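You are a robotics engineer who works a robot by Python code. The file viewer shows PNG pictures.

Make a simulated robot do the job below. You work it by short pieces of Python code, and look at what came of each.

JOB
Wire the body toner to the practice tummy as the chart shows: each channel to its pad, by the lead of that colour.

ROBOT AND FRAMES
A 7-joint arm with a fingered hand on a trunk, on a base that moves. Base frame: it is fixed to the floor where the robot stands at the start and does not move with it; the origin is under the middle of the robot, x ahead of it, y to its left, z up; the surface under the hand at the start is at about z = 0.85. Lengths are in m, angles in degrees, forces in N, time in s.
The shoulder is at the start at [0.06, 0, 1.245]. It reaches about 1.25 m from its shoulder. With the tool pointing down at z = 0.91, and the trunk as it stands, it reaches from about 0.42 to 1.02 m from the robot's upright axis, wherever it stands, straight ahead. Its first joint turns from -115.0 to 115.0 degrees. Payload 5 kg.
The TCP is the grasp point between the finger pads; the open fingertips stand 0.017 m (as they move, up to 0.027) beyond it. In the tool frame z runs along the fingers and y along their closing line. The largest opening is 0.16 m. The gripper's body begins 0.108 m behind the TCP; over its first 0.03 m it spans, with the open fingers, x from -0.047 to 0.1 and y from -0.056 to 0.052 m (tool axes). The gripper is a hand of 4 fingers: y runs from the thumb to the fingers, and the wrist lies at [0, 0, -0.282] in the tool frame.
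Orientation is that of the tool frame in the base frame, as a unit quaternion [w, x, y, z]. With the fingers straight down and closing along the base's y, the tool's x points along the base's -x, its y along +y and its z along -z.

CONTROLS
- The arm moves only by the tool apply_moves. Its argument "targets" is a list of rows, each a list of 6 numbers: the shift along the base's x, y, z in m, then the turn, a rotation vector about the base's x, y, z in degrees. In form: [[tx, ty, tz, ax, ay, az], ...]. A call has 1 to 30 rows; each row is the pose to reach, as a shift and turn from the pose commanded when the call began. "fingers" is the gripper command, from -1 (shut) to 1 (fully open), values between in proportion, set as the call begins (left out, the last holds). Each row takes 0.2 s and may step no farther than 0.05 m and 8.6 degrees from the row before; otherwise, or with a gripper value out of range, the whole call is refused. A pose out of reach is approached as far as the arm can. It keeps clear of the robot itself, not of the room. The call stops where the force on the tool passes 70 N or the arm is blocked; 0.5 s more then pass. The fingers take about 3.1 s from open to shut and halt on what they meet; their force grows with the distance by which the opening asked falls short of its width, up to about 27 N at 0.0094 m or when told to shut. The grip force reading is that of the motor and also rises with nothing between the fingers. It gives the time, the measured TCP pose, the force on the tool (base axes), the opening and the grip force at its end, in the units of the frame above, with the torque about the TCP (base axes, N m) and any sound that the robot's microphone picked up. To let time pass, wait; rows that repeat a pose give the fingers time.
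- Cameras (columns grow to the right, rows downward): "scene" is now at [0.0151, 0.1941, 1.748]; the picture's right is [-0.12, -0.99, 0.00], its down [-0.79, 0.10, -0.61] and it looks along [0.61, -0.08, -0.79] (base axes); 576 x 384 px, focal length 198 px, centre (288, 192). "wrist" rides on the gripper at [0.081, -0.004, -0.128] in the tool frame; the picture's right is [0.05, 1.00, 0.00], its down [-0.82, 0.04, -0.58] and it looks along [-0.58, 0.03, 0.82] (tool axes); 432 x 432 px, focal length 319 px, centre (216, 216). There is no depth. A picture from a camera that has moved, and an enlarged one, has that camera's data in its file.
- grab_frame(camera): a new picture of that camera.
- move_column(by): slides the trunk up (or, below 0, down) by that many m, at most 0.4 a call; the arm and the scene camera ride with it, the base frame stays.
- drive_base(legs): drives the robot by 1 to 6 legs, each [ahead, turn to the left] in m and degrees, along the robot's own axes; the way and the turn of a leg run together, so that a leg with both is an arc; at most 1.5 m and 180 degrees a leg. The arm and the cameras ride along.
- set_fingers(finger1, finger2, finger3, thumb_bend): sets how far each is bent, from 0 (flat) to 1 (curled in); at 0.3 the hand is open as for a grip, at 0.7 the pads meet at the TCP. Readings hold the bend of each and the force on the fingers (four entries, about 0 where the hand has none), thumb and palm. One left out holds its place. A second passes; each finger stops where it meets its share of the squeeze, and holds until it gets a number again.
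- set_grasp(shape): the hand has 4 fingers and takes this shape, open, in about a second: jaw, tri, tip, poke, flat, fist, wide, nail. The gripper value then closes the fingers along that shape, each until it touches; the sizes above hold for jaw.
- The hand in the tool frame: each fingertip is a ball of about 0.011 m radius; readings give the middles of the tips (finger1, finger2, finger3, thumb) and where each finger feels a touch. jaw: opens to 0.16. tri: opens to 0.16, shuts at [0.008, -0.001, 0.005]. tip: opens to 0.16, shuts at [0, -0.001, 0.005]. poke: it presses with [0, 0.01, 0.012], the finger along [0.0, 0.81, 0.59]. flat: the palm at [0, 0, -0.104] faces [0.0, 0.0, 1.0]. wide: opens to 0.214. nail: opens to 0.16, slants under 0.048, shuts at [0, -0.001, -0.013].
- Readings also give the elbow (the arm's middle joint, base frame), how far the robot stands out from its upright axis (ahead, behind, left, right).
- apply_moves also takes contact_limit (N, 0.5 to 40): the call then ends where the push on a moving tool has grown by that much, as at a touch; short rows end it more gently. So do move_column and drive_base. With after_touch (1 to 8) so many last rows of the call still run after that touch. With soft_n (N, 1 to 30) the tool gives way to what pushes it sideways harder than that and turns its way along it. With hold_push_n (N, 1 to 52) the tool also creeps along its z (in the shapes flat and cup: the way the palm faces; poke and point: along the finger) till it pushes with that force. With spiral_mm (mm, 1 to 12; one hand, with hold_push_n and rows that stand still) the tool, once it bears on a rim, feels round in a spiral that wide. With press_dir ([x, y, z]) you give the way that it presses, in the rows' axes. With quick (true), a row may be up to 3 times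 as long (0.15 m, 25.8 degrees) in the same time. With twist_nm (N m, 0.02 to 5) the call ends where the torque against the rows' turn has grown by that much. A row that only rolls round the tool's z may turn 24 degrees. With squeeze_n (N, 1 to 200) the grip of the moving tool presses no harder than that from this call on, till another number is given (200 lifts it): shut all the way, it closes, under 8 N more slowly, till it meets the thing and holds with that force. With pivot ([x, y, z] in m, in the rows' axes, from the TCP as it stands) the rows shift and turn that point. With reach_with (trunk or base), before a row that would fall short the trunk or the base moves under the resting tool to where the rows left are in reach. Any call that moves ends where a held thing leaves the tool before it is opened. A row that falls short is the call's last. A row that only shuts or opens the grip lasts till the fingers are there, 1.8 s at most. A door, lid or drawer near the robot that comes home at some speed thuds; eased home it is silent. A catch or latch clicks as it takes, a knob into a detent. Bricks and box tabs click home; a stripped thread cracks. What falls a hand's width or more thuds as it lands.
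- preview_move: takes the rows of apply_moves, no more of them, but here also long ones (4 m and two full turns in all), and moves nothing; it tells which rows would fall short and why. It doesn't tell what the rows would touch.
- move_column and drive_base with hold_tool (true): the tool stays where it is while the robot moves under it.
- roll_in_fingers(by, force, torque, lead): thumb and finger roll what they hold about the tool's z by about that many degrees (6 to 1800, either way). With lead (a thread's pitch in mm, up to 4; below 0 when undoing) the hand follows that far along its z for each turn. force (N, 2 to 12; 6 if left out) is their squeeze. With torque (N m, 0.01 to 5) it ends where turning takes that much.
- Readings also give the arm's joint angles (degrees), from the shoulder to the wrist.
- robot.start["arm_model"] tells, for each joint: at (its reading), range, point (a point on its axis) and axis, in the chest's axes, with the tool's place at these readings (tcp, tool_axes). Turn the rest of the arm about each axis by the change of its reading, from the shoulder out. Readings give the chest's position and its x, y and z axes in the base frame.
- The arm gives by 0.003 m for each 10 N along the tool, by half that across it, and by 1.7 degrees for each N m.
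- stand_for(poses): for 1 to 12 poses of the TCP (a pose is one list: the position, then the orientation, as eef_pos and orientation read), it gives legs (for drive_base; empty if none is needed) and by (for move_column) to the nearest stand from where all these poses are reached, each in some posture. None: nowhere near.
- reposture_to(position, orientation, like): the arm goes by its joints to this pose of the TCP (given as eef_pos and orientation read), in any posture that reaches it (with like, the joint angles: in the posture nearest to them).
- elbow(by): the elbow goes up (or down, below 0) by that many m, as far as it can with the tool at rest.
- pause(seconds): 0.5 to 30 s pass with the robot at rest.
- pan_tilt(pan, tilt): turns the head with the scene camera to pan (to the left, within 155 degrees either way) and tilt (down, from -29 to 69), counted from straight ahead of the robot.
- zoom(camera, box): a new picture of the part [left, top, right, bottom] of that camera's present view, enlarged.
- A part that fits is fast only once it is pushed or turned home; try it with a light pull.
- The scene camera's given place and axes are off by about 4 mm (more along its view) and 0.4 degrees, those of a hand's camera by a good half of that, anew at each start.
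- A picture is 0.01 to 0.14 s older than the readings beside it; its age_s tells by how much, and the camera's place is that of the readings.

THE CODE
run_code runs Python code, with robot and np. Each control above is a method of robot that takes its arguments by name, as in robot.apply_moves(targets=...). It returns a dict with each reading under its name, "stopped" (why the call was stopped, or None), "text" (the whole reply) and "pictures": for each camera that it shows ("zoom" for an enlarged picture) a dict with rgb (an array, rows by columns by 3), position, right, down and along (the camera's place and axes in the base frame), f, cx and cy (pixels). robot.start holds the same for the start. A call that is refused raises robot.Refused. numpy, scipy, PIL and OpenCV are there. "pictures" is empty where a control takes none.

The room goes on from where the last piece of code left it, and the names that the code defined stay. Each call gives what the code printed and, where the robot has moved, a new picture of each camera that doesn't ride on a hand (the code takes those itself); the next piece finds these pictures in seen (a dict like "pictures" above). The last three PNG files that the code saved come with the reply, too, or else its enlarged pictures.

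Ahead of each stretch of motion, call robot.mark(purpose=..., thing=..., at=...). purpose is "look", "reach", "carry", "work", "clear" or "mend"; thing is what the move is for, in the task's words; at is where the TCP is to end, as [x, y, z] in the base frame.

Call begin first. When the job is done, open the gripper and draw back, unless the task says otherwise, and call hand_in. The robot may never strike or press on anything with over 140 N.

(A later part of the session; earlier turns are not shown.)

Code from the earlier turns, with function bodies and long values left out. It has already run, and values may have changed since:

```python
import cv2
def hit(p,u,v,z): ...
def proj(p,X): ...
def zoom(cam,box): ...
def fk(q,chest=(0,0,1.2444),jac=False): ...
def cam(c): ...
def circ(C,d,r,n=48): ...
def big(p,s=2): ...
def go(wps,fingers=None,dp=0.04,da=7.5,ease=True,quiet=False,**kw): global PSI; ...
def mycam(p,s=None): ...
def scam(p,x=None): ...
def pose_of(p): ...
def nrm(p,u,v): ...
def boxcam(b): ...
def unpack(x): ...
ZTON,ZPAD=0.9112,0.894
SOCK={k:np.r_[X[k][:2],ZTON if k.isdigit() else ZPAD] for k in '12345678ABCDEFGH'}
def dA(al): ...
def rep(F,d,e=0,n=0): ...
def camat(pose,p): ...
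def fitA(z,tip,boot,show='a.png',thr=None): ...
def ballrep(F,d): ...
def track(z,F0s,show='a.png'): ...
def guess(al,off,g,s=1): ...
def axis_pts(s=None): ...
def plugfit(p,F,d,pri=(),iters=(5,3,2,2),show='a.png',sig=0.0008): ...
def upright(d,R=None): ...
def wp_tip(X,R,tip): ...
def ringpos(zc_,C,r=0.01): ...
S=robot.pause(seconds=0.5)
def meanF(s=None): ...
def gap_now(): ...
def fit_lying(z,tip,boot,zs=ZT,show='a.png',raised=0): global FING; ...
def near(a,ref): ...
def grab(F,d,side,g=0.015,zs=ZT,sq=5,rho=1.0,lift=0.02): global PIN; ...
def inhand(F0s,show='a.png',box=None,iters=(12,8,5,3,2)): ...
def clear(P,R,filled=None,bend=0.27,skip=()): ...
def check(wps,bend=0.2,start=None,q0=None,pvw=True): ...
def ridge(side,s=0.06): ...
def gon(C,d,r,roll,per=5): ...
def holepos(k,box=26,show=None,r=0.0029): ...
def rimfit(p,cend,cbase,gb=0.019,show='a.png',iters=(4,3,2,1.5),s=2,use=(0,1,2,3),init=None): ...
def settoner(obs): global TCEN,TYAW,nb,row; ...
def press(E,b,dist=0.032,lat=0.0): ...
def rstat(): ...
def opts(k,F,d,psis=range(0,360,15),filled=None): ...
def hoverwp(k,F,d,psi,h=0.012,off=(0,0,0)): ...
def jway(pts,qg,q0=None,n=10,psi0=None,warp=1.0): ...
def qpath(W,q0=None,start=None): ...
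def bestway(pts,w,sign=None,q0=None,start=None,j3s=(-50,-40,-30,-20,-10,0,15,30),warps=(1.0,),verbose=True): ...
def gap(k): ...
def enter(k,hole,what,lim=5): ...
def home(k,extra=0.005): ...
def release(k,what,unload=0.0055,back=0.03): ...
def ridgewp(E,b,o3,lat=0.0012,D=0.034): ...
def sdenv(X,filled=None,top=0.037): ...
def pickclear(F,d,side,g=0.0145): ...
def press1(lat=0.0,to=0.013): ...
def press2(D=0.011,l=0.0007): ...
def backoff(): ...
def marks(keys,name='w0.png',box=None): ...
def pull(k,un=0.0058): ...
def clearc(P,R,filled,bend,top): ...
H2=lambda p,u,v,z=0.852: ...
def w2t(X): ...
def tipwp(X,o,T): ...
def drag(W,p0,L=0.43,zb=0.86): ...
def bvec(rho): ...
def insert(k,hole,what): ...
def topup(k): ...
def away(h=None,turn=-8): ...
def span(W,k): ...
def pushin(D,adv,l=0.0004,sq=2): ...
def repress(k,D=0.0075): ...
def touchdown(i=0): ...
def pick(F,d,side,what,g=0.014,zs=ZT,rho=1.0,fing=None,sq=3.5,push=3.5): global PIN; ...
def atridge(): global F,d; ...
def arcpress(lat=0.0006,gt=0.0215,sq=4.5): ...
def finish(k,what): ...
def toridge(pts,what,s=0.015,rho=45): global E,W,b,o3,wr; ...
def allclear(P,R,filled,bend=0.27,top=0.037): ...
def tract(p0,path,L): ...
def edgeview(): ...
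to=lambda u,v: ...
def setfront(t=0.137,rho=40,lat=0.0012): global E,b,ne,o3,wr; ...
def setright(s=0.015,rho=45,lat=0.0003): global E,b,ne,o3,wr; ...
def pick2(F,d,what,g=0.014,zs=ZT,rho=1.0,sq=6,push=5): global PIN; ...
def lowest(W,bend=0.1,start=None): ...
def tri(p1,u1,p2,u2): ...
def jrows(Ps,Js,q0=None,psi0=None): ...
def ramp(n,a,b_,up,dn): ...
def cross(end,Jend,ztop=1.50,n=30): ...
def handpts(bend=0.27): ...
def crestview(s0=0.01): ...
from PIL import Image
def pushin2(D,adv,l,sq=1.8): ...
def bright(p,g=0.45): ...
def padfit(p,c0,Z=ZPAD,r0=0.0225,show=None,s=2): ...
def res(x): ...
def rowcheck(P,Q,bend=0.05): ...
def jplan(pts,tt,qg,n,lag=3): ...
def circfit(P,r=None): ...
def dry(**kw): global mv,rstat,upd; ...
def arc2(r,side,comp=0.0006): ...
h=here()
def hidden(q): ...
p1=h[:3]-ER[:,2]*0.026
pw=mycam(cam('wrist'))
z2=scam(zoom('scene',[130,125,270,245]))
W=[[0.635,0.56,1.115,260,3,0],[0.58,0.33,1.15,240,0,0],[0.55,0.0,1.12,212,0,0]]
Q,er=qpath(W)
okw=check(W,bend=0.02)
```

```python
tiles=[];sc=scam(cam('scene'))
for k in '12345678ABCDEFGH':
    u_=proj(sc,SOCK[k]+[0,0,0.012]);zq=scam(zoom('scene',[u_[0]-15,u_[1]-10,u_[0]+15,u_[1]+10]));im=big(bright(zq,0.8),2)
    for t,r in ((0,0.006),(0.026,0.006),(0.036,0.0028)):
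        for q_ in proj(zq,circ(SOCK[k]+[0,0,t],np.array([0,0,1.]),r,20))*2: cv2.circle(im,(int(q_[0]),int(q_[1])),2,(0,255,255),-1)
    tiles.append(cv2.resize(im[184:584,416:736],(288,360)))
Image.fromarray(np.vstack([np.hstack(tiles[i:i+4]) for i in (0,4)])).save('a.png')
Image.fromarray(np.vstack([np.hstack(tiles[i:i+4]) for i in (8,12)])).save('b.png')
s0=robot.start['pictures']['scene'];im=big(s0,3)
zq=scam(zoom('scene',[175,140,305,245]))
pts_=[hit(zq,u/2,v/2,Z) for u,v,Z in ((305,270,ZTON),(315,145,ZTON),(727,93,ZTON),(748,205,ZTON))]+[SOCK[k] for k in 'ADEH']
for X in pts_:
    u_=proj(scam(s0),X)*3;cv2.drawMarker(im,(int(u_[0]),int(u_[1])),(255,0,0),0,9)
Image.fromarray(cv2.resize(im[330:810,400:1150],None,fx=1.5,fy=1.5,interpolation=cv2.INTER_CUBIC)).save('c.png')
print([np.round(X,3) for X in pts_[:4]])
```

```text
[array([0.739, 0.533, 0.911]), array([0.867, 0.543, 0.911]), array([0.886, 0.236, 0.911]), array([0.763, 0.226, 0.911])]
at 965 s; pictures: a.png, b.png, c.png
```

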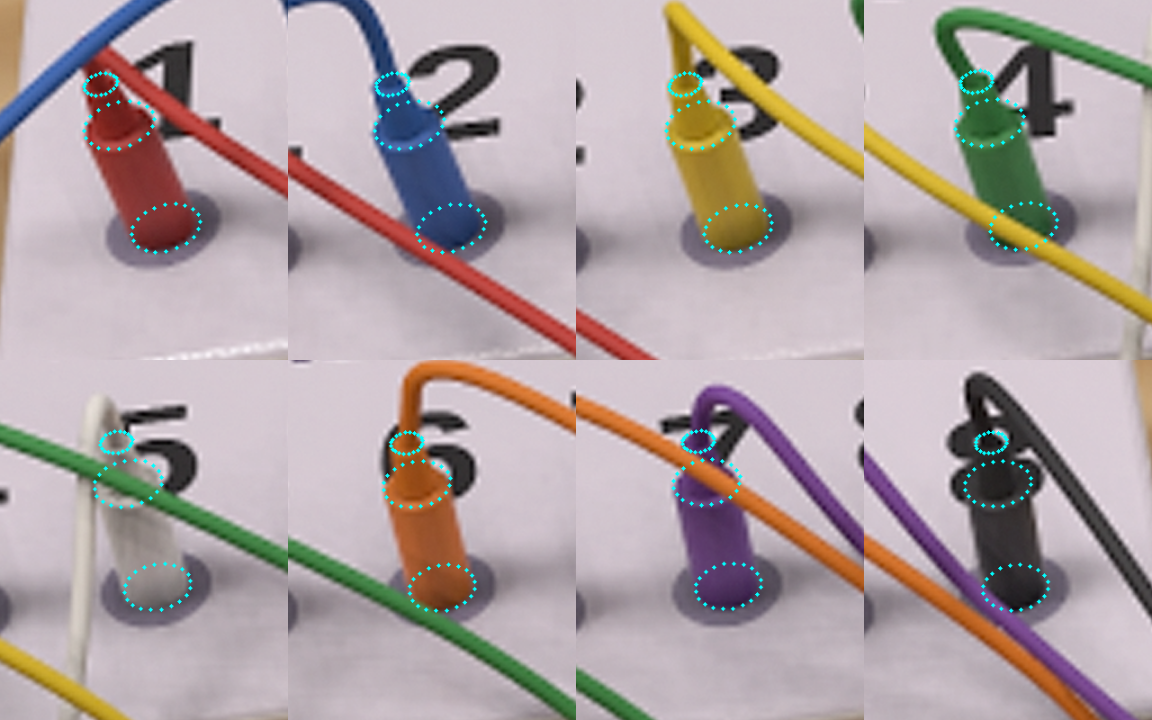

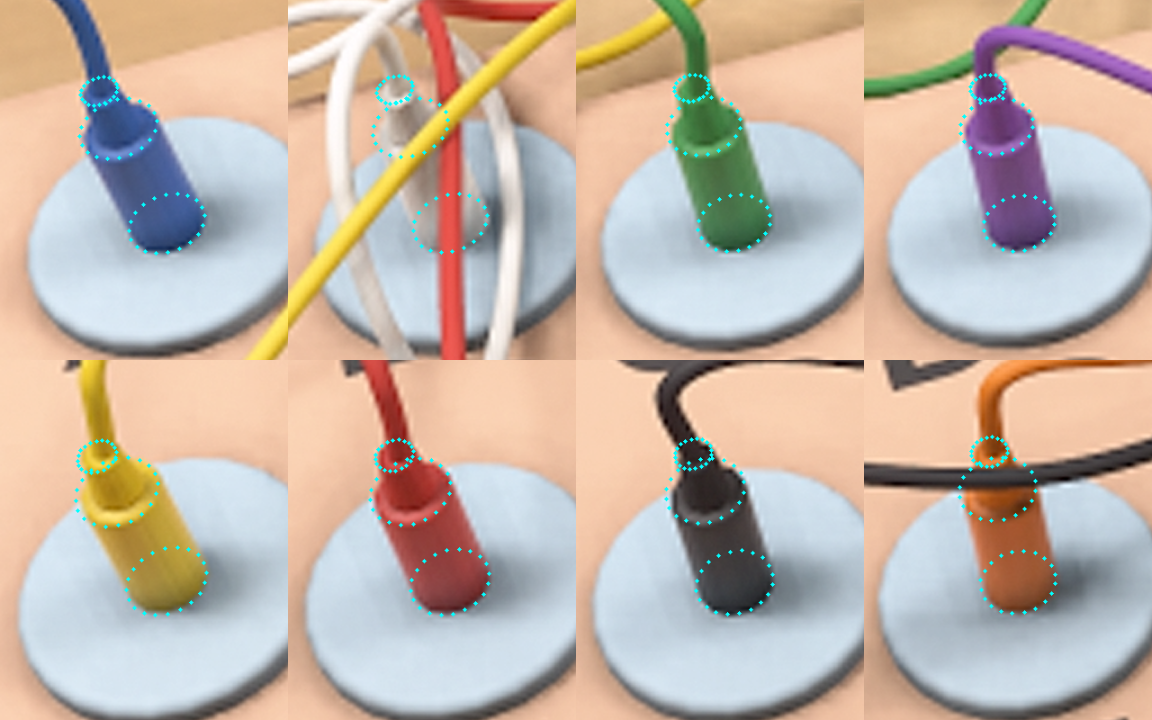

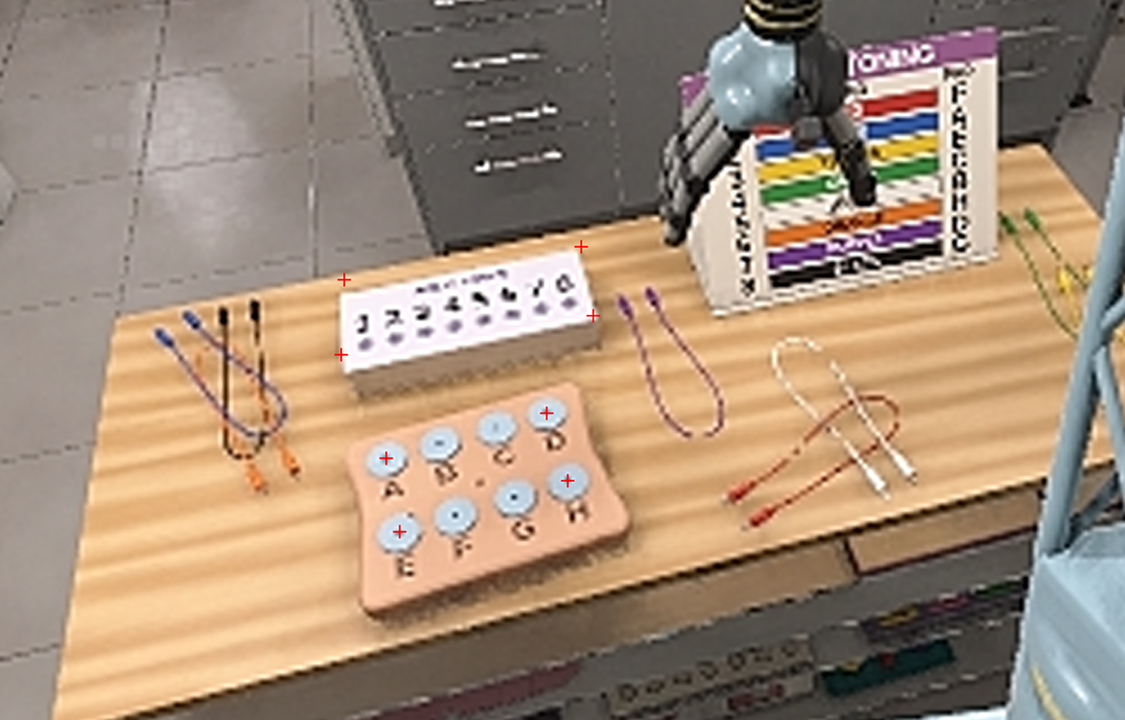

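```python
old=[hit(scam(s0),(400+u/1.5)/3,(330+v/1.5)/3,ZTON) for u,v in ((342,371),(339,295),(579,250),(597,320))]
print([(np.linalg.norm(a-b_)*100).round(1) for a,b_ in zip(old,pts_[:4])],'centre',(np.linalg.norm(np.mean(old,0)-np.mean(pts_[:4],0))*100).round(1))
f_=lambda P:np.degrees(np.arctan2(*((P[3]+P[2]-P[0]-P[1])[[0,1]]*[1,-1])));print(f_(old),f_(pts_))
```

```text
[np.float64(2.6), np.float64(2.8), np.float64(0.5), np.float64(0.9)] centre 1.7
7.6959190210633235 3.9403089820441446
at 965 s; pictures: none, as the robot has not moved
```

Request:
hand_in()

```text
Handed in.
```

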